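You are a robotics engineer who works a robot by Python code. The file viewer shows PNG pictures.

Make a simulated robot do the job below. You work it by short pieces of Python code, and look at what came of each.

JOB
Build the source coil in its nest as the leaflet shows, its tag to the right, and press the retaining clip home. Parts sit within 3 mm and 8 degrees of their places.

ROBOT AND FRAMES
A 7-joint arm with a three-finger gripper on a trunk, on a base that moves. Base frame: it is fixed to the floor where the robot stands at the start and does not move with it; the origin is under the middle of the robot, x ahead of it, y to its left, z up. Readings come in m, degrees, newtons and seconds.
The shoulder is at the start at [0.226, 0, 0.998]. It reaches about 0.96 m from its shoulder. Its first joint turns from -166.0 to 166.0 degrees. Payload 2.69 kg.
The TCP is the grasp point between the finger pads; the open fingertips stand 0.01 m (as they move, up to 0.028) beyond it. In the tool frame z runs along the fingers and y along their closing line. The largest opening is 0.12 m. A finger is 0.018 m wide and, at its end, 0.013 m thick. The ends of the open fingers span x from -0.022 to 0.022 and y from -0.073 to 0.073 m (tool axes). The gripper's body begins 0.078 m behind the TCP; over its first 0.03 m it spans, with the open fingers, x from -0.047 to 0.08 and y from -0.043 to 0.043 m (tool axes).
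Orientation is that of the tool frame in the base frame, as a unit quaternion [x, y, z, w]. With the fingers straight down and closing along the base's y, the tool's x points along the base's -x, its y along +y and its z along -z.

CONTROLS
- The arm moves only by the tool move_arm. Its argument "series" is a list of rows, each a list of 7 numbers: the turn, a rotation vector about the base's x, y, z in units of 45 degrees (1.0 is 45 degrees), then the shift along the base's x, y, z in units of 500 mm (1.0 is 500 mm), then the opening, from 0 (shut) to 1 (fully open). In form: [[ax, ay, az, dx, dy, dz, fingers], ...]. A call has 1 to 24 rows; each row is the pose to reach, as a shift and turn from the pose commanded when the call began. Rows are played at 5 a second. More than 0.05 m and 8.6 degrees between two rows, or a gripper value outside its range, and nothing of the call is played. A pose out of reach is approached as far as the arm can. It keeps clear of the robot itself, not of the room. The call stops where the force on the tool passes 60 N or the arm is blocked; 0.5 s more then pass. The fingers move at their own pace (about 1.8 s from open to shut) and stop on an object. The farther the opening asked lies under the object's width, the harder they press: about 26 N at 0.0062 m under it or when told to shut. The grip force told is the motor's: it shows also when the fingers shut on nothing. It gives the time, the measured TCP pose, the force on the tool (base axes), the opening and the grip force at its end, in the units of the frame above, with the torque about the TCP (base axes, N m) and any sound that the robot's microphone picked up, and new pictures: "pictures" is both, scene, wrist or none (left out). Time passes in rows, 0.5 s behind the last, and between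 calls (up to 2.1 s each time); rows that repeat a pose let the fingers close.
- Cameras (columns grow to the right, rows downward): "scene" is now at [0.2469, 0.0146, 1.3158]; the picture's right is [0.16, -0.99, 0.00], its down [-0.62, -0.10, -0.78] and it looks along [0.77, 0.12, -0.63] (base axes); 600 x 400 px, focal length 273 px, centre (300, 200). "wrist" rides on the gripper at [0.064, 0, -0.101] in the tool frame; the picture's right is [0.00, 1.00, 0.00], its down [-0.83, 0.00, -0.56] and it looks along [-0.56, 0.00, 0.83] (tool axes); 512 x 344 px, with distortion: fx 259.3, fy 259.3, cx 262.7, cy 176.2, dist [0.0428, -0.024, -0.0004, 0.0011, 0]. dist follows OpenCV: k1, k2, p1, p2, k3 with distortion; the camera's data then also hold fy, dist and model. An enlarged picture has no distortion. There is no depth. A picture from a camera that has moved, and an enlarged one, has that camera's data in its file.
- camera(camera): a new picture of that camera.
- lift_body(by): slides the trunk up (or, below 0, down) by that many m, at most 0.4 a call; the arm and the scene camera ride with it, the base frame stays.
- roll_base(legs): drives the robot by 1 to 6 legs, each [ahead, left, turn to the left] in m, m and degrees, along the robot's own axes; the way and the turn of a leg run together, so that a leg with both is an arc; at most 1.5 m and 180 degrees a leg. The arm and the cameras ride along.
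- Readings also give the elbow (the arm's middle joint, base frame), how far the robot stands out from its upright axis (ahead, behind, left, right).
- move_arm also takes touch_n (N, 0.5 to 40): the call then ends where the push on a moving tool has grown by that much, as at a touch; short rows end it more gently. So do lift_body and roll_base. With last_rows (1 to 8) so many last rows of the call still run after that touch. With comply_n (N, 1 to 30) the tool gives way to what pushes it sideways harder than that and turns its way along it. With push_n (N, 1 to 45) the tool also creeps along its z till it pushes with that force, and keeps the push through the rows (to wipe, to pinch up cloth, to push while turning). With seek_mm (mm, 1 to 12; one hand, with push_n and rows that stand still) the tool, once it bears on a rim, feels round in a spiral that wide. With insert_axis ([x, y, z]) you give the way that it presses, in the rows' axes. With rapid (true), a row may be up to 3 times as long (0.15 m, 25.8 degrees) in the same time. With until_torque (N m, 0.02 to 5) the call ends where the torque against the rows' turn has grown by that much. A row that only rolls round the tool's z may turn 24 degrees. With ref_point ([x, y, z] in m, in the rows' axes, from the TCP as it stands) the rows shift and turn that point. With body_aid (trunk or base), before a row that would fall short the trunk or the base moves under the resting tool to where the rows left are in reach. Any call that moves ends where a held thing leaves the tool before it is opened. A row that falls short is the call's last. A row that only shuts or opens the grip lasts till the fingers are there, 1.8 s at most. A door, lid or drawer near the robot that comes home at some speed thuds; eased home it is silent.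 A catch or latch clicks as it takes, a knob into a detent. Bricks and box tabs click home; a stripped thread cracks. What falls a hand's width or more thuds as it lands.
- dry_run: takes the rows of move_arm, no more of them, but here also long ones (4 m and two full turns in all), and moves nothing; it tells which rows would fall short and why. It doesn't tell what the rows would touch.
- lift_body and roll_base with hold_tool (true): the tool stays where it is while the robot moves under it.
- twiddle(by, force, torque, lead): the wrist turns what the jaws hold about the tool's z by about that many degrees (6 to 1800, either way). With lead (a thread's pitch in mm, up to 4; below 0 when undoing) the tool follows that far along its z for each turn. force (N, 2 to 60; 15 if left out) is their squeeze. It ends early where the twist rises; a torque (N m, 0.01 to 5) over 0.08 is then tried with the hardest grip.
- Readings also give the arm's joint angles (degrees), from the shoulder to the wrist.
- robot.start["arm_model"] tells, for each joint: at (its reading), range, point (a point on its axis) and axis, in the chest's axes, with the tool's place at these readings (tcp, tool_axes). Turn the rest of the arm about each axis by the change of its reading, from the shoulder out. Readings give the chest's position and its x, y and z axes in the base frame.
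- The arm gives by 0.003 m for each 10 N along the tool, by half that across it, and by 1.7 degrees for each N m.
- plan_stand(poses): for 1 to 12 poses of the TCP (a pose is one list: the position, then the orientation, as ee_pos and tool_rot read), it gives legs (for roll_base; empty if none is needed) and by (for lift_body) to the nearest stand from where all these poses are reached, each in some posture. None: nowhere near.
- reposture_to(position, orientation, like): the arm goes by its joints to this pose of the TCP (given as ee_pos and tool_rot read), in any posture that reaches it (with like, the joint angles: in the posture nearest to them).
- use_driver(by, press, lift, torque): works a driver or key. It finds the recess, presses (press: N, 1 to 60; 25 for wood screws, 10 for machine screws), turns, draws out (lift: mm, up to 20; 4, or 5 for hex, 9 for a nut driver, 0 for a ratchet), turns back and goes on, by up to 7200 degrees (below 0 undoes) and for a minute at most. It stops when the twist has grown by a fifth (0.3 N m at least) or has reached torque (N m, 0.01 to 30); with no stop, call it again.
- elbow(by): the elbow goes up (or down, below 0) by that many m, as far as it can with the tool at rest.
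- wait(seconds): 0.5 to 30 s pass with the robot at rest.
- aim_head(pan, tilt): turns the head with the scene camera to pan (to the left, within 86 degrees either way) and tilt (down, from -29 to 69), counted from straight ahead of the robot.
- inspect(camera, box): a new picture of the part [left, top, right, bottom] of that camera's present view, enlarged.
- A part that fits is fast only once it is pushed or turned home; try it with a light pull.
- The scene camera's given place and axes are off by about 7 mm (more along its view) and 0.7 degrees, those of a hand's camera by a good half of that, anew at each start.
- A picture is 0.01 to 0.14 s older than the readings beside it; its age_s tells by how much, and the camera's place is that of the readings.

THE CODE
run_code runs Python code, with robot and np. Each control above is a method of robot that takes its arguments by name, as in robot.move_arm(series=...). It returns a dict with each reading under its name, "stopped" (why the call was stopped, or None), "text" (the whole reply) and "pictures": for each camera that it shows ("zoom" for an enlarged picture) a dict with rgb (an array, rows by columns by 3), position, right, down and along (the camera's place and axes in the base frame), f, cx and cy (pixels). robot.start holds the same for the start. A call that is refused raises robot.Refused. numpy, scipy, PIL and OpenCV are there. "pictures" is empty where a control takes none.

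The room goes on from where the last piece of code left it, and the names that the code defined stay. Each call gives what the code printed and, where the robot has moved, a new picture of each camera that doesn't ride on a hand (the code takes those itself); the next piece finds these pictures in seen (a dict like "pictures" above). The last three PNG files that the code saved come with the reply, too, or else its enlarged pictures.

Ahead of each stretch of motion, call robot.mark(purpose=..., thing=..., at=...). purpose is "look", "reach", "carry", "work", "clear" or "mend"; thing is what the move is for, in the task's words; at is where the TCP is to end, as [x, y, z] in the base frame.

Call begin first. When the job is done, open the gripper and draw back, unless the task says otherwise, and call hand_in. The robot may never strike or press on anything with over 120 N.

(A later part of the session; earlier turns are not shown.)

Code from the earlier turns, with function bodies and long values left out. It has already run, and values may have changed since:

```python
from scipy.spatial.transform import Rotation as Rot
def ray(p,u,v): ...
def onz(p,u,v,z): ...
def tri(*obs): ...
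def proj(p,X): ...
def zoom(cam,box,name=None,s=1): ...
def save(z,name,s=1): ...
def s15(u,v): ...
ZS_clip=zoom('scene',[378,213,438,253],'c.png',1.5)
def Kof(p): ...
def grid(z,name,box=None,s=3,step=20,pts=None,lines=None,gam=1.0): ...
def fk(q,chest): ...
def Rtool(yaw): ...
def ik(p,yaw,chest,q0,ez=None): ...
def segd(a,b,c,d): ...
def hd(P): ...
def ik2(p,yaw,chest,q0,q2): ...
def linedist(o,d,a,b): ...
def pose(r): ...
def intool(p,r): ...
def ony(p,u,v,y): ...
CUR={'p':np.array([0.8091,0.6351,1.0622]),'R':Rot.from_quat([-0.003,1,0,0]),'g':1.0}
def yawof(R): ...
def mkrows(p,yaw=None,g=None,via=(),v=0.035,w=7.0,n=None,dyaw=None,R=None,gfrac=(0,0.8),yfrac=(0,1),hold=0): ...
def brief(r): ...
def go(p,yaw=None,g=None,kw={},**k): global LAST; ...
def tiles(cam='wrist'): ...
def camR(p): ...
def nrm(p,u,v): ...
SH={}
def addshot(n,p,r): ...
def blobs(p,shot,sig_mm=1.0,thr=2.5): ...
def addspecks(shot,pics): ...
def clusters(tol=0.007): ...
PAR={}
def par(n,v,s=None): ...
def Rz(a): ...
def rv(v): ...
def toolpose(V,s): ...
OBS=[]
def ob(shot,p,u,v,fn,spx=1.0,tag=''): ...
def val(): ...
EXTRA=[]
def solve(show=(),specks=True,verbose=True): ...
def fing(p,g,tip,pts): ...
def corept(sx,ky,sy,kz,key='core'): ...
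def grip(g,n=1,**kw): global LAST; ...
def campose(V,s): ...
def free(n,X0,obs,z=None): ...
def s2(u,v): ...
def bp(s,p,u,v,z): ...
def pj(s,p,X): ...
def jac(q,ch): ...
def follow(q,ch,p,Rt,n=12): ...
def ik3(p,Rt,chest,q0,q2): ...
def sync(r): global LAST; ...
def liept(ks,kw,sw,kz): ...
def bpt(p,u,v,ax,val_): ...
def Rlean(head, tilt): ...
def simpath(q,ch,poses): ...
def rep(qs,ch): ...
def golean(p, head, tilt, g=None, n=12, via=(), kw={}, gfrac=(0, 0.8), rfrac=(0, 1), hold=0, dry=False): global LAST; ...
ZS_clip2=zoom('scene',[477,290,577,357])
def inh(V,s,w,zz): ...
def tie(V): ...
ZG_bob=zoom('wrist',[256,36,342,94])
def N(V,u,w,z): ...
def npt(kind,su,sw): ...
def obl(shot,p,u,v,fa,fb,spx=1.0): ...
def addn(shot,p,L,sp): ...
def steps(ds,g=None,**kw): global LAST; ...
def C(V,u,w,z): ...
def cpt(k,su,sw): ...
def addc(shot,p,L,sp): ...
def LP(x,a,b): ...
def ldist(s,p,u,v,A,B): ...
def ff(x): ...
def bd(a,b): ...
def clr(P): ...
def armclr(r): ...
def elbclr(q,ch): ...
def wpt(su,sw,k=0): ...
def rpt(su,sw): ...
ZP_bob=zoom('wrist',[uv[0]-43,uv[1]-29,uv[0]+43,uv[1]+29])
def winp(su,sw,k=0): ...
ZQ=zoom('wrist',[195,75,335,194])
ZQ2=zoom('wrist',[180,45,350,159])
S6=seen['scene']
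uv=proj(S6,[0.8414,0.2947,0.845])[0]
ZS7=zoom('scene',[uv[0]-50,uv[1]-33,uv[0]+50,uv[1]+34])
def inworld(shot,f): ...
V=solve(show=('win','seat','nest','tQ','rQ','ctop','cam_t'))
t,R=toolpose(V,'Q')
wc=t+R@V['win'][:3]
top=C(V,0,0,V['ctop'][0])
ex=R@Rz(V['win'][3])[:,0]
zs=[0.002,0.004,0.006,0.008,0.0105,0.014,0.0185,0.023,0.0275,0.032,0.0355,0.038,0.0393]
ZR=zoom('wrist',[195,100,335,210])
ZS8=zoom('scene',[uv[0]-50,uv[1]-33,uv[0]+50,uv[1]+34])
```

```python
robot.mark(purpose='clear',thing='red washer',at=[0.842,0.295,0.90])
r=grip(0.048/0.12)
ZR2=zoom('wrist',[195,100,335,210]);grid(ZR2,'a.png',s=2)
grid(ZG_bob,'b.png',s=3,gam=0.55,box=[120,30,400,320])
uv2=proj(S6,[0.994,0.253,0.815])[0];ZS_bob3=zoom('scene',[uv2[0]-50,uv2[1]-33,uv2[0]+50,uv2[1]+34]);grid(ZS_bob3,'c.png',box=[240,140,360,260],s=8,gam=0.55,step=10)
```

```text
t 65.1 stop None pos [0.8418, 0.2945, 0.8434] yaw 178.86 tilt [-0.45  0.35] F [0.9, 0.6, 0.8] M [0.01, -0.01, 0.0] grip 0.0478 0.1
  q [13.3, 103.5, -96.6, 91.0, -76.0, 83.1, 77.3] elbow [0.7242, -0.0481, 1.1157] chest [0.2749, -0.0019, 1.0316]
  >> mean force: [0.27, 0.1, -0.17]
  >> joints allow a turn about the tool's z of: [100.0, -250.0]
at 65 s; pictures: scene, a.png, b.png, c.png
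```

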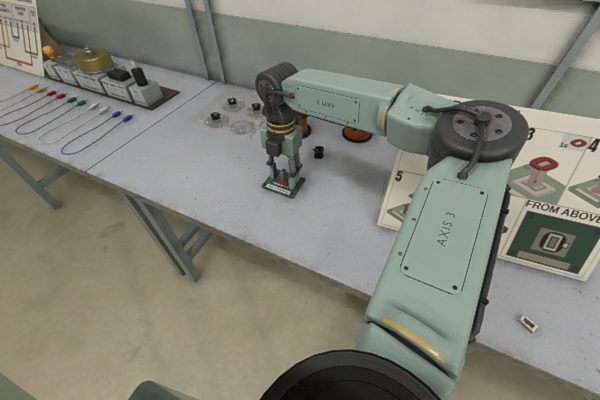

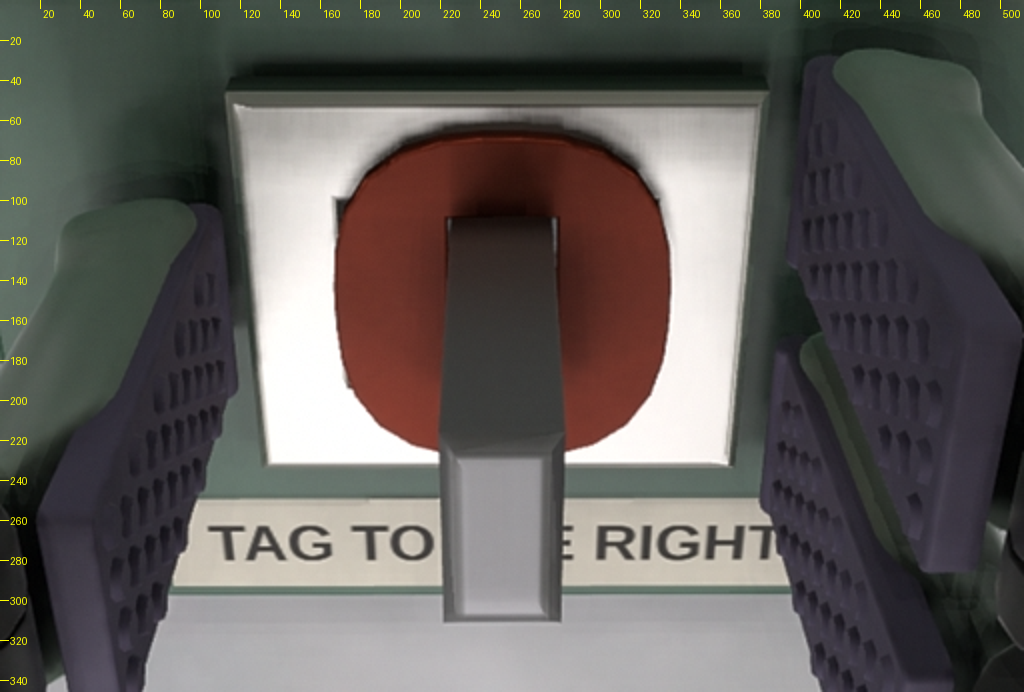

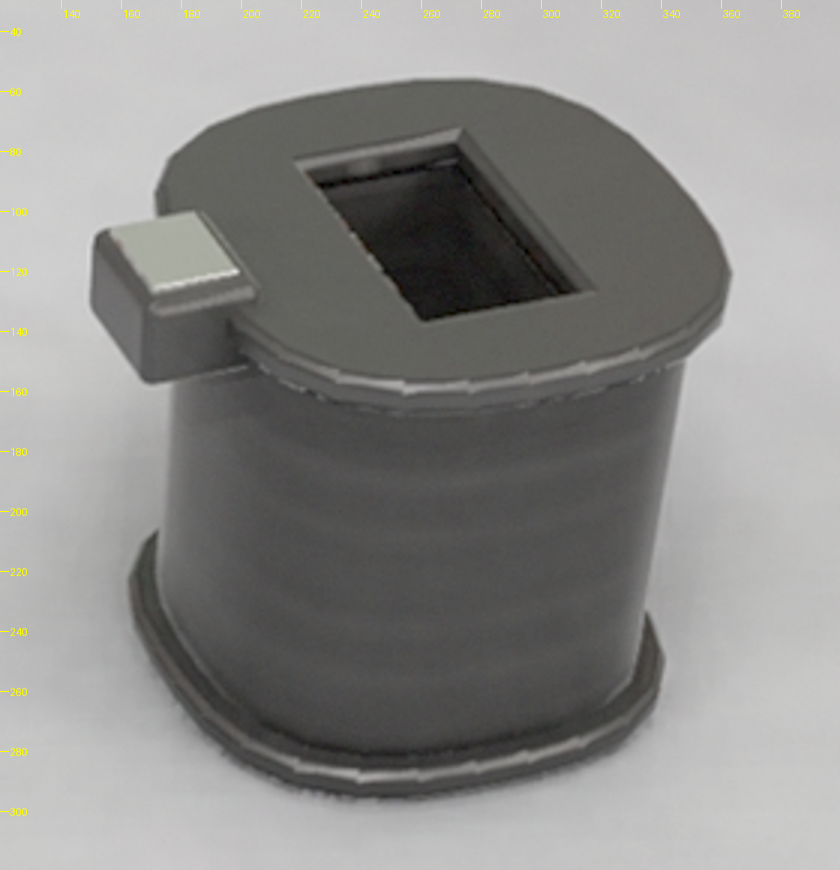

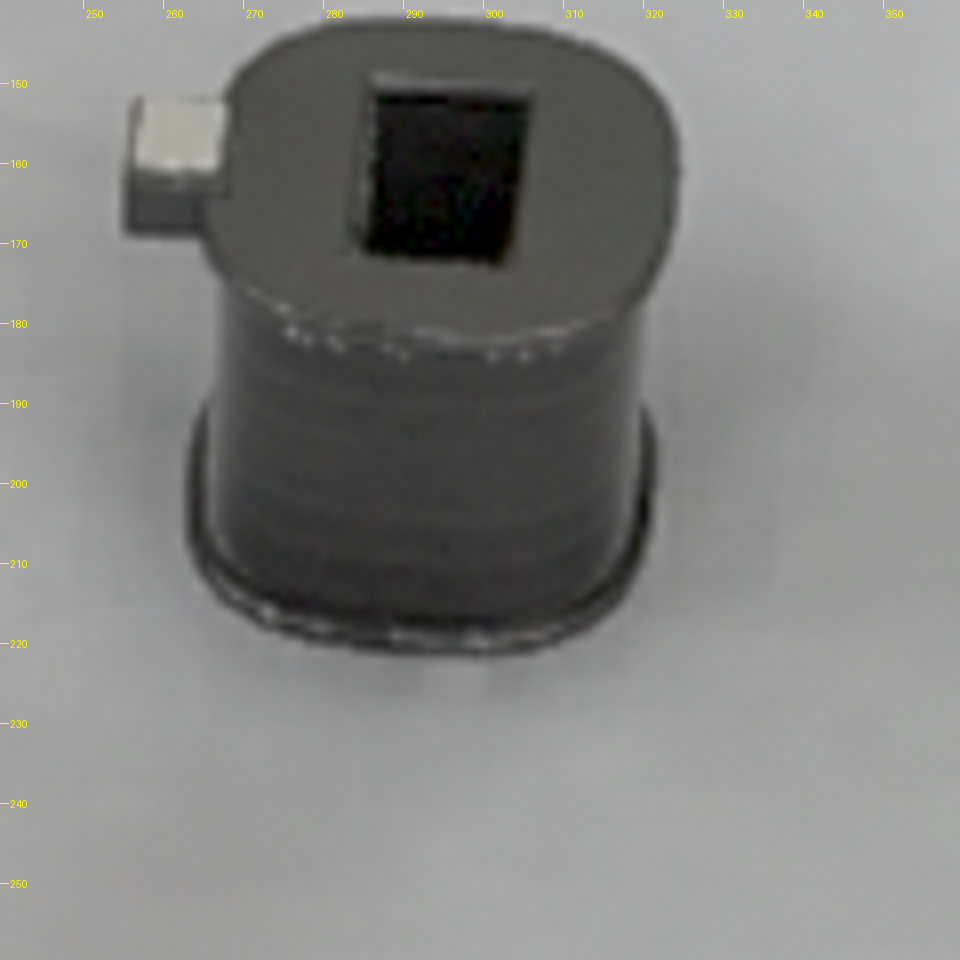

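```python
OBS[:]=[o for o in OBS if o[4]!='bob'];PAR.pop('bob')
par('bb',[0.994,0.253,0.826,17.5]);par('bd',[0.0095,0.0055,0.016,0.0145],0.003)
def bpt_(su,sw,k=0): return lambda V:V['bb'][:3]+Rz(V['bb'][3])@np.array([su*V['bd'][k],sw*V['bd'][k+1],0])
for u,v,a in [(179,179,(1,1)),(236,146,(1,-1)),(302,267,(-1,-1)),(248,297,(-1,1))]: ob('P',ZP_bob,u,v,bpt_(*a),1.2,'bb')
for u,v,a in [(179,127,(1,0,2)),(302,314,(-1,0,2)),(322,180,(0,-1,2))]: ob('P',ZP_bob,u,v,bpt_(*a),4,'bbo')
for u,v,a in [(217,83,(1,1)),(273.5,72,(1,-1)),(319,126.5,(-1,-1)),(260,137.5,(-1,1))]: ob('G',ZG_bob,u,v,bpt_(*a),1.0,'bb')
V=solve(show=('bb','bd','zt'))
CUR['p']=np.array([0.8414,0.2943,0.8432]);CUR['R']=Rot.from_rotvec(np.radians([0.3,0.35,0]))*CUR['R']
print(CUR['R'].as_matrix()[:,2])
robot.mark(purpose='reach',thing='bobbin',at=[0.994,0.253,0.836])
hb=V['bb'][3]-90
RS=golean(np.r_[V['bb'][:2],0.872],hb,0,n=14,via=[[0.843,0.294,0.885],[0.885,0.283,0.912],[0.965,0.26,0.905]],rfrac=(0.12,1));armclr(RS)
WS=robot.camera(camera='wrist')['pictures']['wrist'];addshot('s',WS,RS)
ZS_=zoom('wrist',[200,85,330,172]);grid(ZS_,'b.png',s=3,gam=0.6)
uv=proj(S6,[0.8414,0.2947,0.83])[0];ZS9=zoom('scene',[uv[0]-50,uv[1]-33,uv[0]+50,uv[1]+34]);grid(ZS9,'c.png',box=[190,100,410,300],s=4)
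```

```text
zt [0.79951] +- [0.00031]
bb [ 0.99242  0.25354  0.82588 17.48779] +- [6.8000e-04 3.0000e-04 4.9000e-04 3.6095e-01]
bd [0.00933 0.00525 0.01527 0.01468] +- [7.0e-05 7.0e-05 3.8e-04 6.3e-04]
cost 209.9 clusters 63 bad [('0', 'nT', [3.7, -0.8]), ('Q', 'cfoot', [2.2, -1.2])]
[-0.00610859  0.00523593 -0.99996763]
t 68.3 stop None pos [0.9943, 0.2539, 0.8719] yaw 107.41 tilt [-0.32 -0.05] F [-0.8, 0.3, 0.4] M [-0.01, 0.02, 0.03] grip 0.0478 0.0
  q [3.9, 103.9, -103.6, 53.7, -70.6, 87.9, 120.3] elbow [0.7256, 0.0089, 1.111] chest [0.2749, -0.0019, 1.0316]
  >> joints allow a turn about the tool's z of: [50.0, -290.0]
  clearance forearm/elbow axis to board (0.122, 0.138) wrist [0.995 0.253 1.107]
s diff [-0.3 -2.9 -0.2] [-0.02 -0.05  0.09]
at 68 s; pictures: scene, b.png, c.png
```

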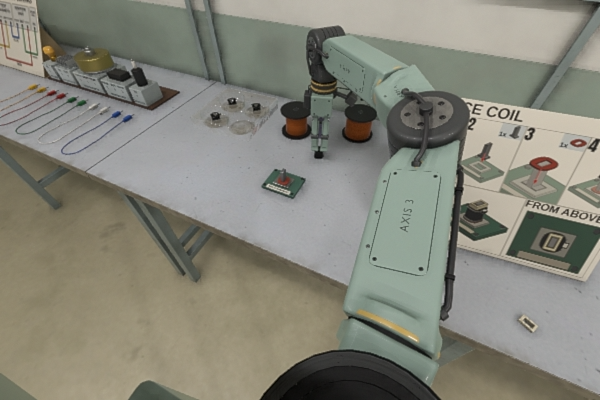

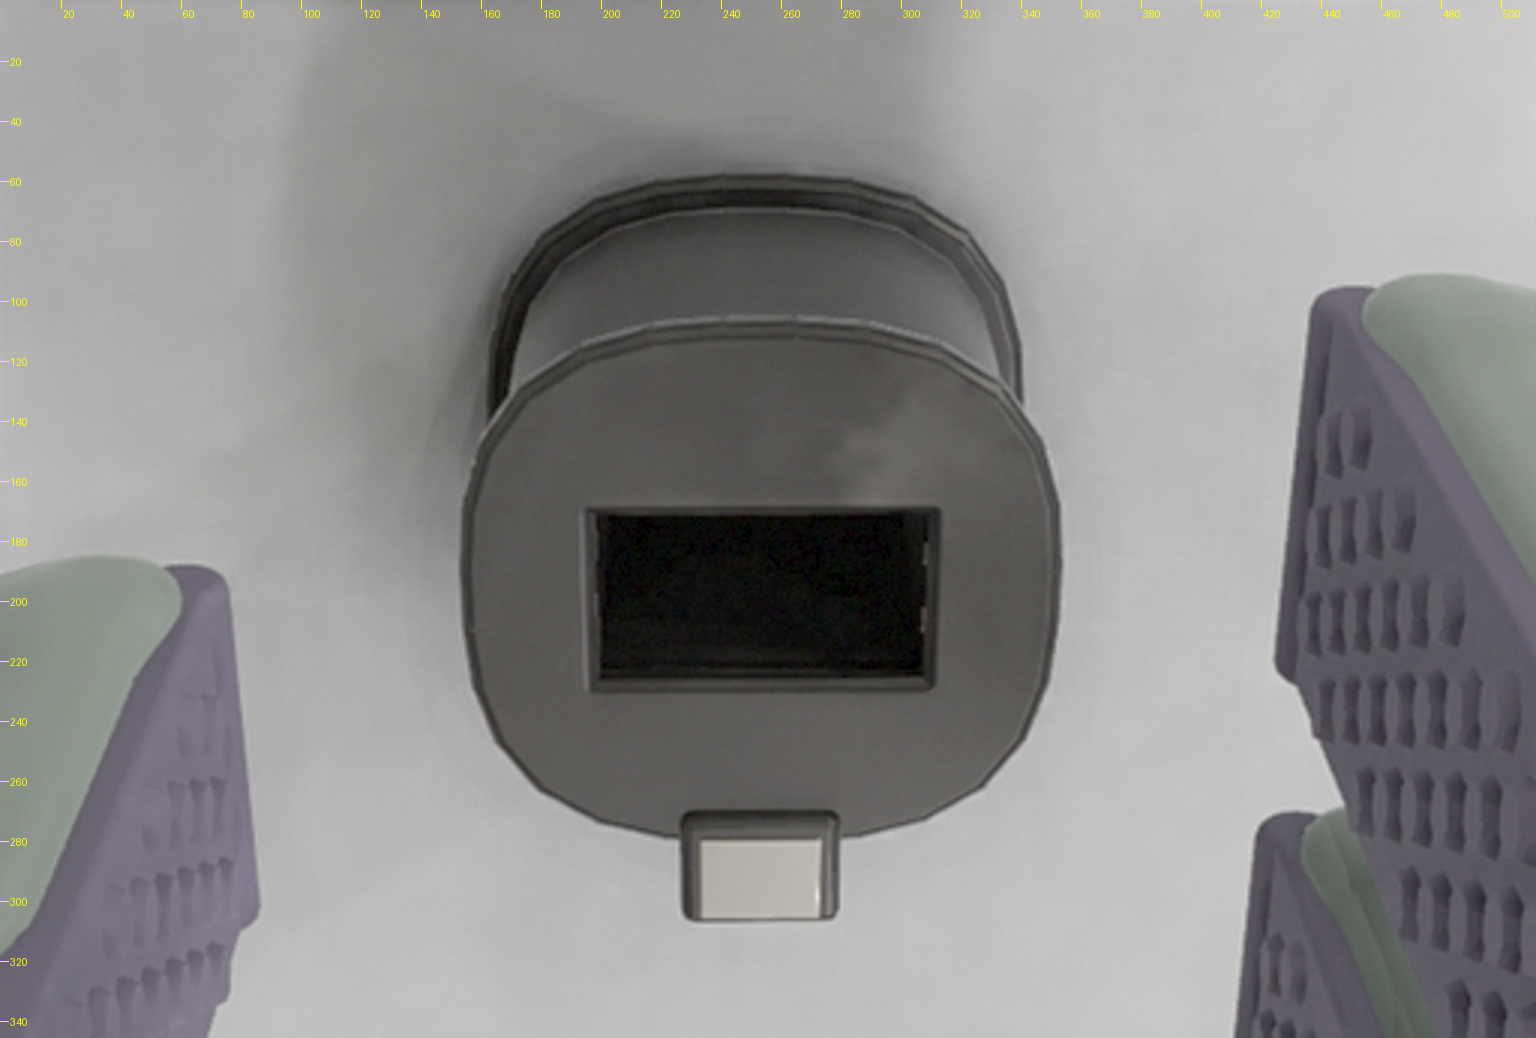

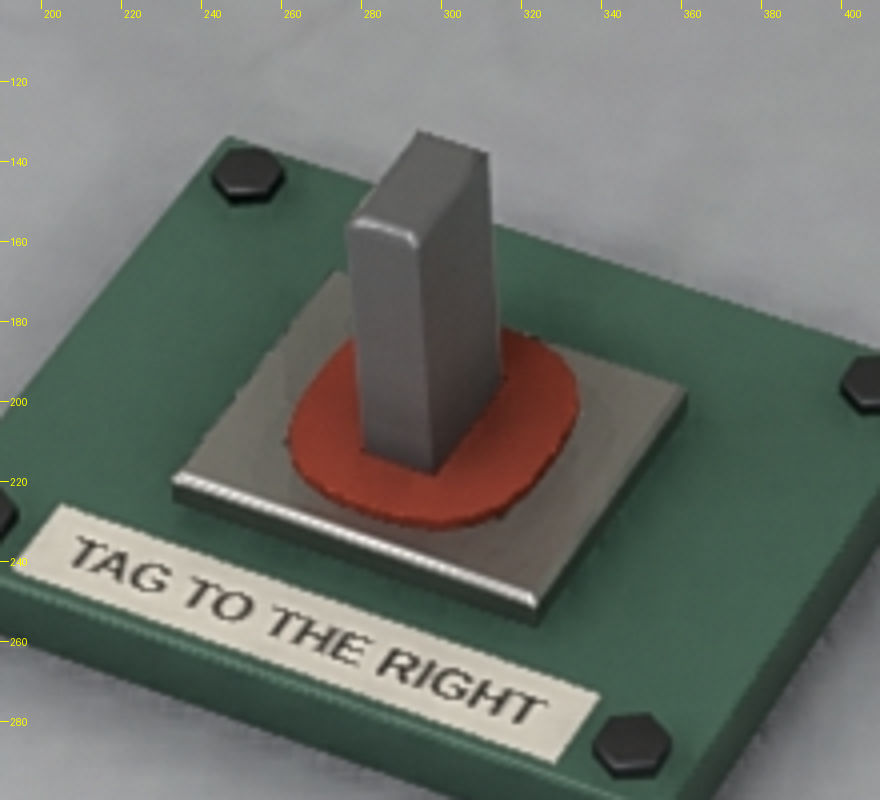

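```python
OBS[:]=[o for o in OBS if o[4]!='bbo']
for u,v,a in [(192.5,168.5,(1,-1)),(314,168.5,(-1,-1)),(195.5,230.5,(1,1)),(311.5,230,(-1,1))]: ob('s',ZS_,u,v,bpt_(*a),0.8,'bb')
for u,v,a in [(153,199.5,(1,0,2)),(353.5,199.5,(-1,0,2)),(253,107,(0,-1,2))]: ob('s',ZS_,u,v,bpt_(*a),1.5,'bbo')
ob('s',ZS_,251,58.5,lambda V:np.r_[V['bb'][:2],V['zt']+0.0005]+Rz(V['bb'][3])@np.array([0,-V['bd'][3],0]),1.5,'bbf')
V=solve(show=('bb','bd','zt','ts'))
t,R=toolpose(V,'s');hdt=np.degrees(np.arctan2(R[0,1],-R[1,1]));print('in tool',R.T@(V['bb'][:3]-t),hdt,R[:,2])
d=np.r_[V['bb'][:2],V['zt']+0.007+0.0275]-t;print(d)
RT0=golean(CUR['p']+d,hb+(V['bb'][3]-90-hdt),0,g=0.041/0.12,n=5)
RT=grip(0.0265/0.12)
WT=robot.camera(camera='wrist')['pictures']['wrist'];addshot('T',WT,RT)
ZT_=zoom('wrist',[195,105,335,215]);grid(ZT_,'b.png',s=3,gam=0.6)
```

```text
zt [0.79954] +- [0.00031]
bb [ 0.99294  0.25346  0.82555 17.39458] +- [0.00043 0.00026 0.00039 0.24177]
bd [0.00938 0.00528 0.01588 0.01493] +- [5.0e-05 5.0e-05 1.8e-04 2.0e-04]
ts [-1.3e-04  9.0e-05 -8.0e-05] +- [0.00045 0.00036 0.00053]
cost 209.1 clusters 63 bad [('0', 'nT', [3.6, -0.8]), ('Q', 'cfoot', [2.2, -1.2])]
in tool [-0.00118673  0.0004926   0.04617506] -72.55991084949821 [-0.00503329 -0.00150048 -0.99998621]
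[-0.00105804  0.00091525 -0.03768311]
t 70.0 stop None pos [0.9925, 0.2548, 0.8353] yaw 107.41 tilt [-0.41  0.02] F [0.2, 0.2, 0.9] M [-0.01, -0.02, 0.02] grip 0.0412 0.0
  q [4.2, 101.3, -104.9, 55.2, -71.9, 84.9, 121.2] elbow [0.729, 0.0062, 1.0935] chest [0.2749, -0.0019, 1.0316]
  >> joints allow a turn about the tool's z of: [50.0, -290.0]
t 70.8 stop None pos [0.9924, 0.2548, 0.8353] yaw 107.41 tilt [-0.41  0.02] F [-0.2, -0.1, 0.3] M [0.0, 0.01, 0.03] grip 0.0313 15.5
  q [4.2, 101.3, -104.9, 55.2, -71.9, 84.9, 121.2] elbow [0.729, 0.0062, 1.0935] chest [0.2749, -0.0019, 1.0316]
  >> mean force: [0.08, -0.05, -0.11]
  >> joints allow a turn about the tool's z of: [50.0, -290.0]
T diff [ 0.3 -1.1  1.1] [-0.09  0.09  0.25]
at 71 s; pictures: scene, b.png
```

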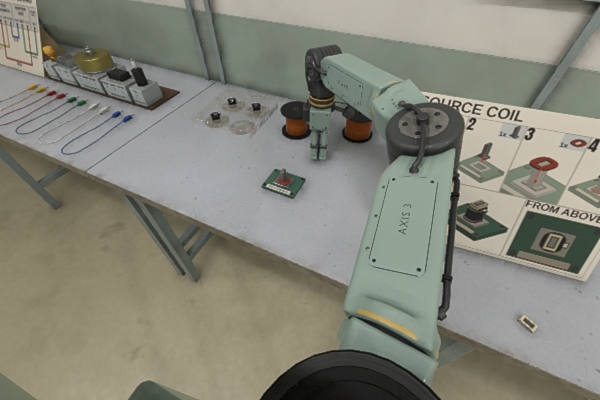

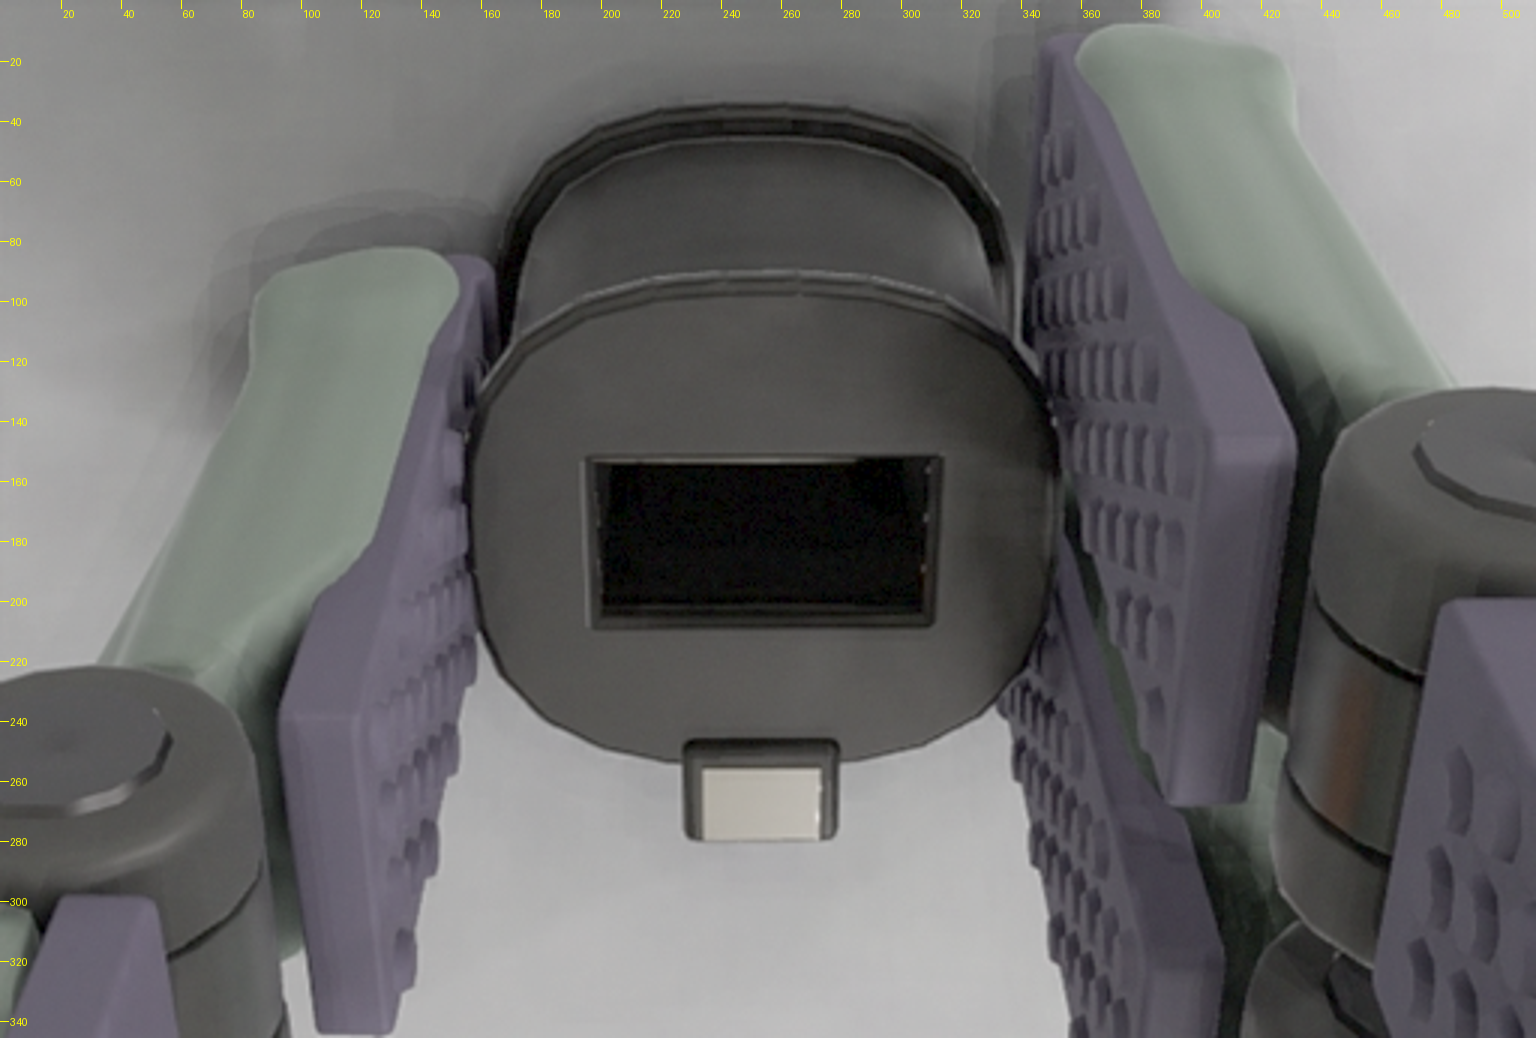

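```python
par('bin',[0,0,0.009,0,0,0],[0.002,0.001,0.002,1,0.4,0.4])
def binp(su,sw,k=0,dz=0):
    return lambda V:V['bin'][:3]+rv(np.radians([V['bin'][4],V['bin'][5],0]))@Rz(V['bin'][3])@np.array([-sw*V['bd'][k+1],-su*V['bd'][k],dz*(V['bb'][2]-V['zt'][0])])
for u,v,a in [(193,151.3,(1,-1)),(315,151,(-1,-1)),(195.7,209.5,(1,1)),(311.7,209,(-1,1))]: ob(None,ZT_,u,v,binp(*a),0.8,'bin')
ob(None,ZT_,253,91.5,binp(0,-1,2),1.5,'bino');ob(None,ZT_,253,34.5,binp(0,-1,2,0.98),1.5,'binb')
def tieb(V):
    t,R=toolpose(V,'T');X=t+R@V['bin'][:3];ax=R@rv(np.radians([V['bin'][4],V['bin'][5],0]))[:,2]
    return np.r_[(X-V['bb'][:3])/[0.0005,0.0005,0.0001],ax[:2]/0.004]
EXTRA.append(tieb)
V=solve(show=('bin','bb','tT'))
HB=V['bb'][2]-V['zt'][0];print('bobbin height',HB)
hd_=V['nest'][2]+V['seat'][2]+90;top=C(V,0,0,V['ctop'][0])
pB=top+[0,0,0.006]-Rlean(hd_,0).as_matrix()@binp(0,0,0,1)(V);print(pB,hd_)
robot.mark(purpose='carry',thing='bobbin',at=[0.8414,0.2943,0.8505])
RU=golean(pB,hd_,0,n=24,via=[[0.988,0.256,0.865],[0.94,0.268,0.90],[0.87,0.287,0.905]],rfrac=(0.03,1));armclr(RU)
WU=robot.camera(camera='wrist')['pictures']['wrist'];addshot('U',WU,RU)
ZU=zoom('wrist',[195,105,335,215]);grid(ZU,'a.png',s=2,gam=0.6)
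ZU2=zoom('wrist',[170,20,360,148]);grid(ZU2,'b.png',s=3)
ZS10=zoom('scene',[uv[0]-50,uv[1]-38,uv[0]+50,uv[1]+29]);grid(ZS10,'c.png',box=[170,60,410,330],s=4,gam=0.7)
```

```text
bb [ 0.9929   0.2535   0.82557 17.38234] +- [0.00037 0.00025 0.00036 0.24049]
bin [ 7.5000e-04  1.1000e-04  9.5200e-03  3.9340e-02  2.5271e-01 -3.3640e-02] +- [3.0000e-04 9.0000e-05 5.2000e-04 3.2772e-01 2.0562e-01 2.0781e-01]
tT [ 1.9e-04  2.0e-05 -7.4e-04] +- [0.00045 0.00044 0.00046]
cost 214.5 clusters 63 bad [('0', 'nT', [3.6, -0.8]), ('Q', 'cfoot', [2.2, -1.2])]
bobbin height 0.025973243821234226
[0.84127982 0.2937287  0.89292464] 89.26240934286962
t 75.9 stop None pos [0.8419, 0.2938, 0.8931] yaw -90.81 tilt [-0.08 -0.08] F [-0.6, -0.6, -0.2] M [-0.03, 0.0, 0.01] grip 0.0313 15.2
  q [13.4, 103.0, -88.9, 89.3, -76.9, 91.2, -12.9] elbow [0.7268, -0.0475, 1.1121] chest [0.2749, -0.0019, 1.0316]
  >> joints allow a turn about the tool's z of: [190.0, -160.0]
  clearance forearm/elbow axis to board (0.177, 0.178) wrist [0.844 0.292 1.129]
U diff [ 0.4 -0.4 -0. ] [ 0.03 -0.01  0.1 ]
at 76 s; pictures: scene, a.png, b.png, c.png
```

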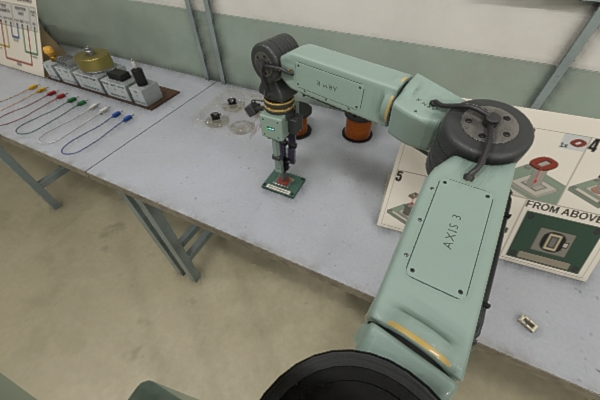

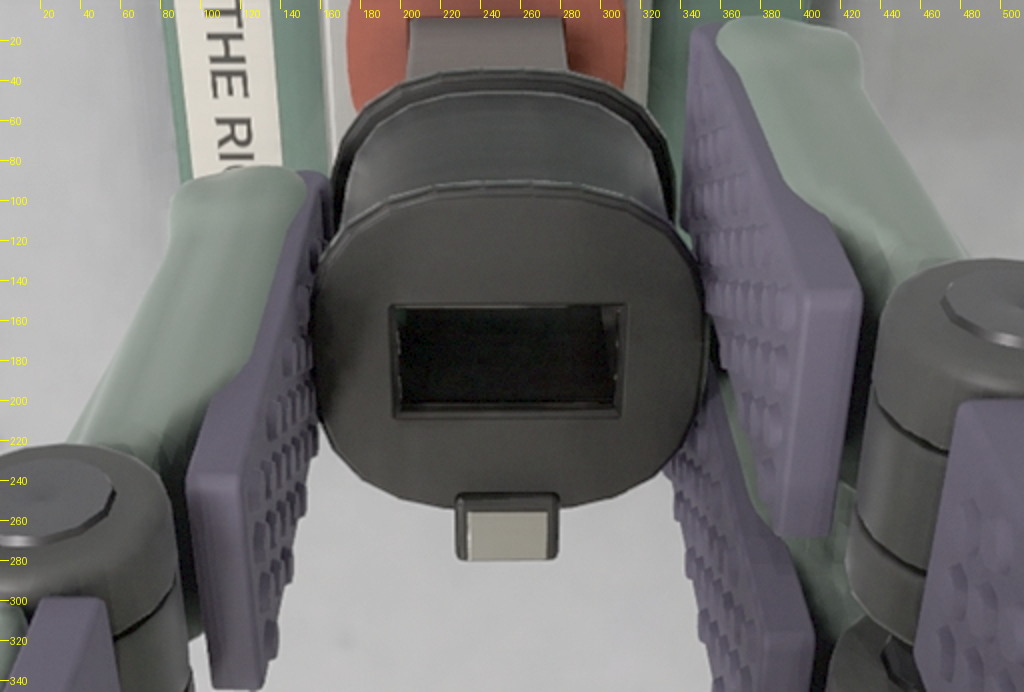

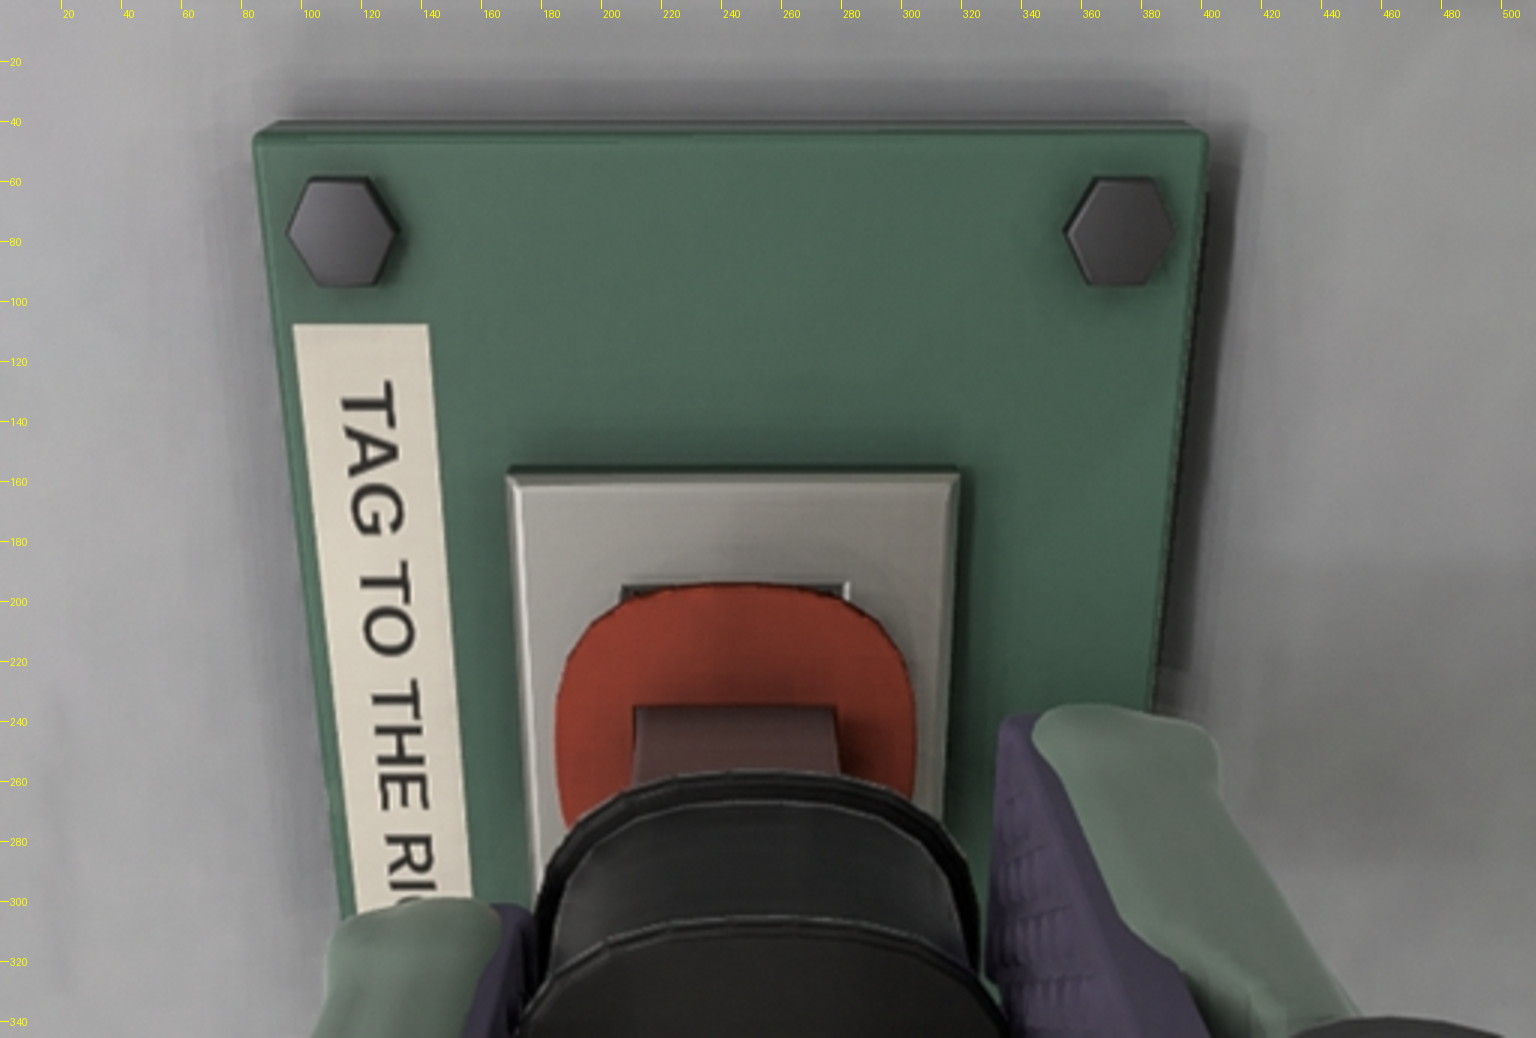

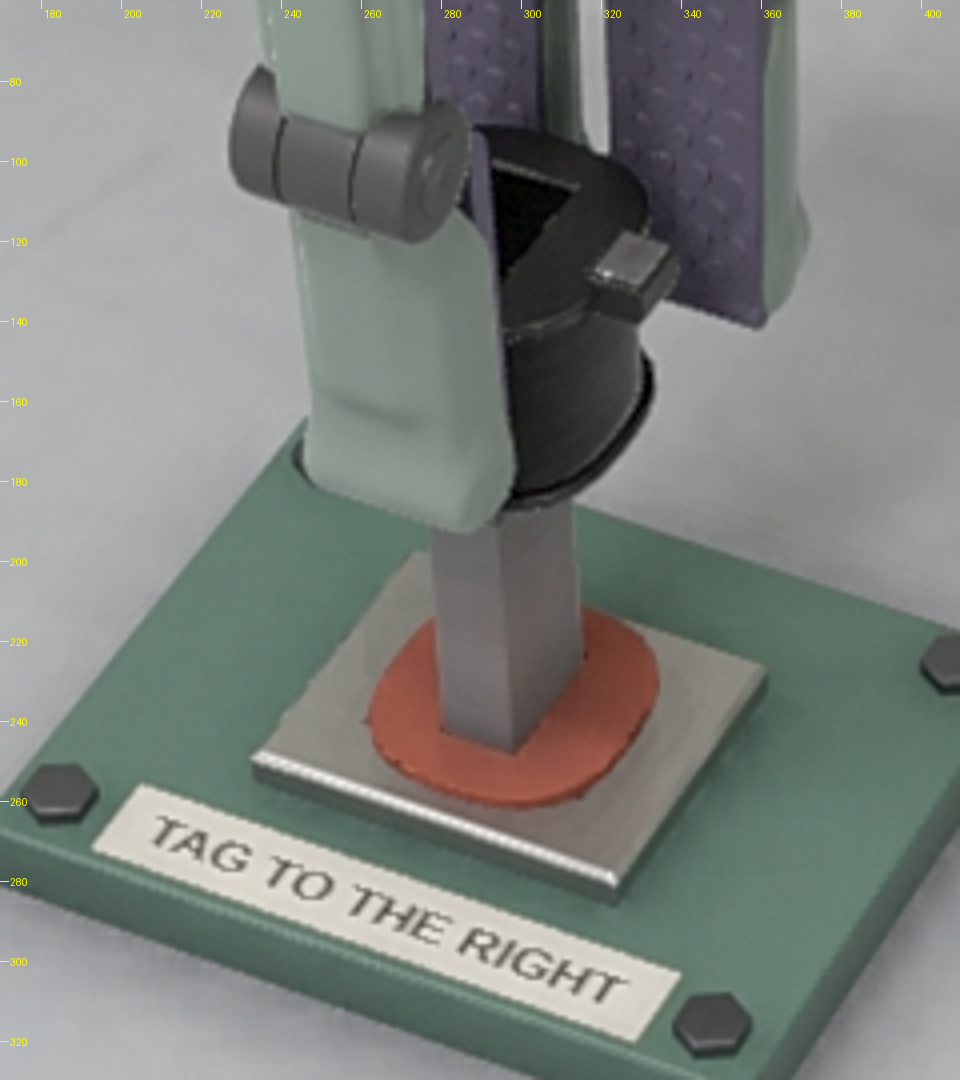

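```python
addn('U',ZU2,[(113,77,'bo',-1,1),(373.5,77,'bo',1,1),(83.5,44.5,'pt',-1,1),(403,44,'pt',1,1),(97,107.5,'la',-1,1),(142.3,107.5,'la',1,1),(168,158.5,'ft',-1,1),(319.5,158,'ft',1,1)],0.6)
LU=[obl('U',ZU,203.3,30,cpt('root',-1,1),cpt('sh',-1,1),0.8),obl('U',ZU,283,30,cpt('root',1,1),cpt('sh',1,1),0.8)]
addn('S6',ZS10,[(204.7,255.7,'la',1,1),(340,303,'la',1,-1),(328.7,320.3,'la',-1,-1),(192.3,271.5,'la',-1,1),(184.3,256.5,'bo',-1,1),(348,314.5,'bo',-1,-1)],0.5)
par('tag',[0.0175,0.0015],0.003)
def tagw(V): return V['bb'][:3]+Rz(V['bb'][3])@np.array([0,V['tag'][0],V['tag'][1]])
def tagt(V): return V['bin'][:3]+rv(np.radians([V['bin'][4],V['bin'][5],0]))@Rz(V['bin'][3])@np.array([-V['tag'][0],0,-V['tag'][1]])
ob('P',ZP_bob,154,272,tagw,1.2,'tag');ob('G',ZG_bob,177.5,113,tagw,1.2,'tag');ob('s',ZS_,253,292.5,tagw,0.8,'tag');ob(None,ZU,253.3,267.7,tagt,0.8,'tag')
ob('S6',ZS10,327.3,123.7,inworld('U',tagt),0.5,'tagS');ob('S6',ZS10,314.5,106,inworld('U',binp(-1,1)),0.8,'binS')
V=solve(show=('bin','seat','tU','rU','tag'))
print([round(f(V),1) for f in LU])
t,R=toolpose(V,'U');bc=t+R@binp(0,0,0,1)(V);bt=t+R@V['bin'][:3];top=C(V,0,0,V['ctop'][0]);ex=R@(binp(-1,0)(V)-binp(1,0)(V))
print('delta bottom',(top-bc).round(4),'delta top',(top-bt).round(4),'bobbin head',np.degrees(np.arctan2(ex[1],ex[0])),'core head',V['nest'][2]+V['seat'][2],'tool z',R[:,2].round(4))
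```

```text
seat [ 0.00029 -0.00025  0.2244 ] +- [7.0000e-05 6.0000e-05 2.2217e-01]
bin [ 7.2000e-04  1.0000e-04  9.5100e-03  1.3106e-01  2.6534e-01 -4.0080e-02] +- [2.1000e-04 8.0000e-05 3.7000e-04 2.6910e-01 2.0429e-01 2.0493e-01]
tag [0.0162 0.0013] +- [0.00011 0.00017]
tU [ 0.00063 -0.00048  0.00015] +- [0.00025 0.00027 0.00032]
rU [-0.00079 -0.00179 -0.00229] +- [0.00191 0.00188 0.0015 ]
cost 222.4 clusters 63 bad [('0', 'nT', [3.8, -0.8]), ('S6', 'croot', [0.3, 2.2])]
[np.float64(0.6), np.float64(-0.3)]
delta bottom [-0.0015  0.0007 -0.0063] delta top [-0.0016  0.0007 -0.0323] bobbin head -1.0216518535027534 core head -0.7371687532504985 tool z [ 4.0e-04 -1.9e-03 -1.0e+00]
at 76 s; pictures: none, as the robot has not moved
```

```python
zs=[0.0015,0.0035,0.0055,0.0075,0.0095,0.012,0.0155,0.02,0.0245,0.029,0.0335,0.037,0.0395,0.0412,0.0425,0.0437,0.0448]
rows=[[0,0,0.28/45,-0.0015/0.5,0.0007/0.5,-z/0.5,CUR['g']] for z in zs]
RV=sync(robot.move_arm(series=rows,touch_n=4))
print('sank',RU['ee_pos'][2]-RV['ee_pos'][2])
ZV=zoom('wrist',[195,90,335,215]);grid(ZV,'a.png',s=2,gam=0.6)
ZS11=zoom('scene',[uv[0]-50,uv[1]-33,uv[0]+50,uv[1]+34]);grid(ZS11,'c.png',box=[190,100,410,300],s=4,gam=0.7)
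```

```text
t 79.9 stop stopped in row 17: the force on the tool changed by as much as was asked; the commanded pose now lies on the row's line, as far along as the tool got pos [0.8406, 0.2923, 0.8515] yaw -90.40 tilt [0.32 0.16] F [-0.3, -0.2, 0.3] M [-0.03, 0.0, -0.01] grip 0.0313 15.2
  q [13.7, 100.1, -91.9, 91.6, -80.2, 87.6, -12.0] elbow [0.7287, -0.054, 1.0933] chest [0.2748, -0.0019, 1.0316]
  >> joints allow a turn about the tool's z of: [190.0, -160.0]
  >> stopped in row 17: the force on the tool changed by as much as was asked; the commanded pose now lies on the row's line, as far along as the tool got
sank 0.04159999999999997
at 80 s; pictures: scene, a.png, c.png
```

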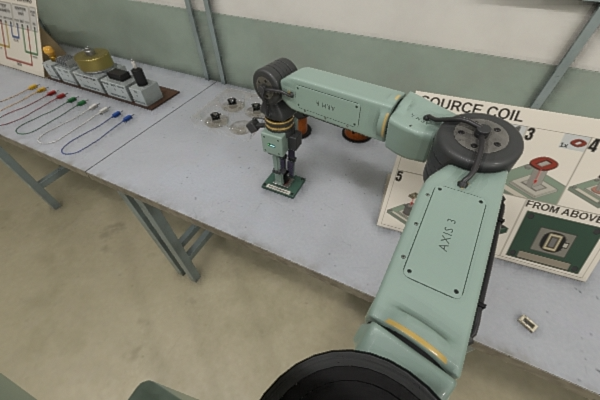

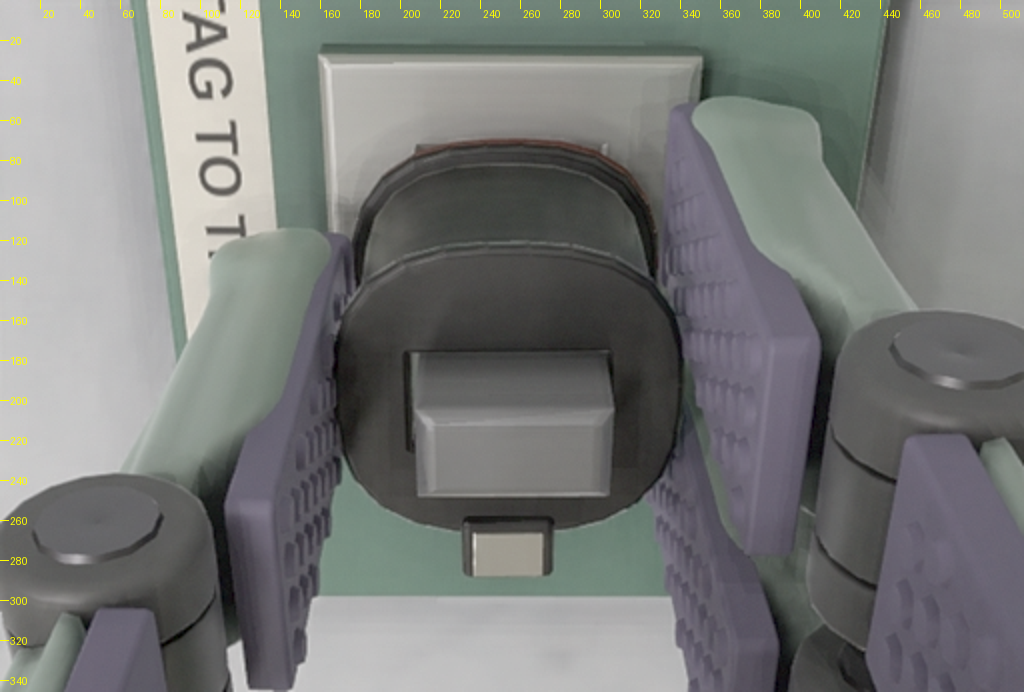

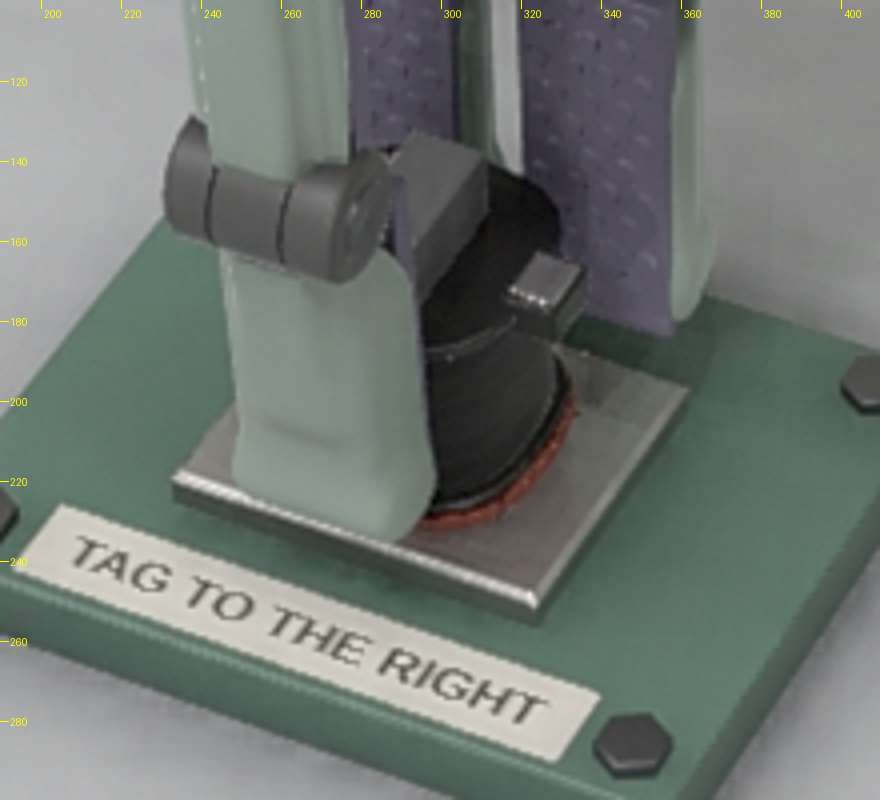

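```python
par('cl',[0.706,-0.278,57.5]);par('cld',[0.013,0.0085,0.007,0.009,0.005],0.003)
def clp(su,sw,top=1,k=0): return lambda V:np.r_[V['cl'][:2],V['zt']+top*V['cld'][2]]+Rz(V['cl'][2])@np.array([su*V['cld'][k],sw*V['cld'][k+1],0])
for u,v,a in [(279.5,144,(1,-1)),(364.5,218,(-1,-1)),(334,251,(-1,1)),(248.5,174.5,(1,1)),(237,182,(1,1,0)),(320.5,257,(-1,1,0))]: ob('S4',ZS_clip2,u,v,clp(*a),1.0,'cl')
for u,v,a in [(358,270,(1,-1)),(487,250,(-1,-1)),(536,308,(-1,1)),(408,332,(1,1)),(352,295,(1,-1,0)),(402,358,(1,1,0)),(527,337,(-1,1,0))]: ob('S2',ZS_clip,*s15(u,v),clp(*a),1.2,'cl')
V=solve(show=('cl','cld'))
CUR['p']=pB+[-0.0015,0.0007,-0.0425];CUR['ht']=(hd_+0.28,0);CUR['R']=Rlean(*CUR['ht'])
robot.mark(purpose='clear',thing='bobbin',at=[0.84,0.294,0.895])
r=grip(0.043/0.12)
robot.mark(purpose='reach',thing='retaining clip',at=[0.706,-0.278,0.83])
via=[[0.839,0.292,0.885],[0.815,0.255,0.915],[0.735,0.04,0.925],[0.707,-0.23,0.895]]
golean(np.r_[V['cl'][:2],0.858],V['cl'][2],0,g=0.032/0.12,n=21,via=via,gfrac=(0.3,0.8),rfrac=(0.15,0.95),dry=True)
RW=golean(np.r_[V['cl'][:2],0.858],V['cl'][2],0,g=0.032/0.12,n=21,via=via,gfrac=(0.3,0.8),rfrac=(0.15,0.95));armclr(RW)
WW=robot.camera(camera='wrist')['pictures']['wrist'];addshot('W',WW,RW)
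ZW_=zoom('wrist',[210,88,320,162]);grid(ZW_,'b.png',s=3)
ZS12=zoom('scene',[uv[0]-50,uv[1]-33,uv[0]+50,uv[1]+34]);grid(ZS12,'c.png',box=[190,100,410,300],s=4,gam=0.7)
```

```text
cl [ 0.70381 -0.27658 57.36018] +- [0.00098 0.00094 0.38324]
cld [0.01297 0.00859 0.00643 0.009   0.005  ] +- [8.0e-05 1.2e-04 2.6e-04 3.0e-03 3.0e-03]
cost 225.7 clusters 63 bad [('0', 'nT', [3.8, -0.8]), ('S6', 'croot', [0.3, 2.2])]
t 80.4 stop None pos [0.8406, 0.2923, 0.8515] yaw -90.40 tilt [0.32 0.16] F [0.6, 0.4, -0.2] M [-0.04, -0.02, -0.02] grip 0.0431 0.9
  q [13.7, 100.1, -91.9, 91.6, -80.2, 87.6, -12.0] elbow [0.7287, -0.054, 1.0933] chest [0.2749, -0.0019, 1.0316]
  >> mean force: [-0.13, 0.09, 0.54]
  >> joints allow a turn about the tool's z of: [190.0, -160.0]
every row is in reach
t 84.9 stop None pos [0.7061, -0.2763, 0.8585] yaw -122.51 tilt [0.45 0.38] F [-0.3, -0.3, -0.3] M [-0.02, 0.02, 0.02] grip 0.0317 0.0
  q [99.1, 93.9, -82.9, 117.6, -83.0, 94.0, -38.4] elbow [0.3553, -0.3606, 1.0616] chest [0.276, -0.0013, 1.0331]
  >> joints allow a turn about the tool's z of: [210.0, -130.0]
  clearance forearm/elbow axis to board (0.257, 0.454) wrist [ 0.704 -0.277  1.094]
W diff [-0.9 -0.3  1. ] [0.03 0.09 0.03]
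at 85 s; pictures: scene, b.png, c.png
```

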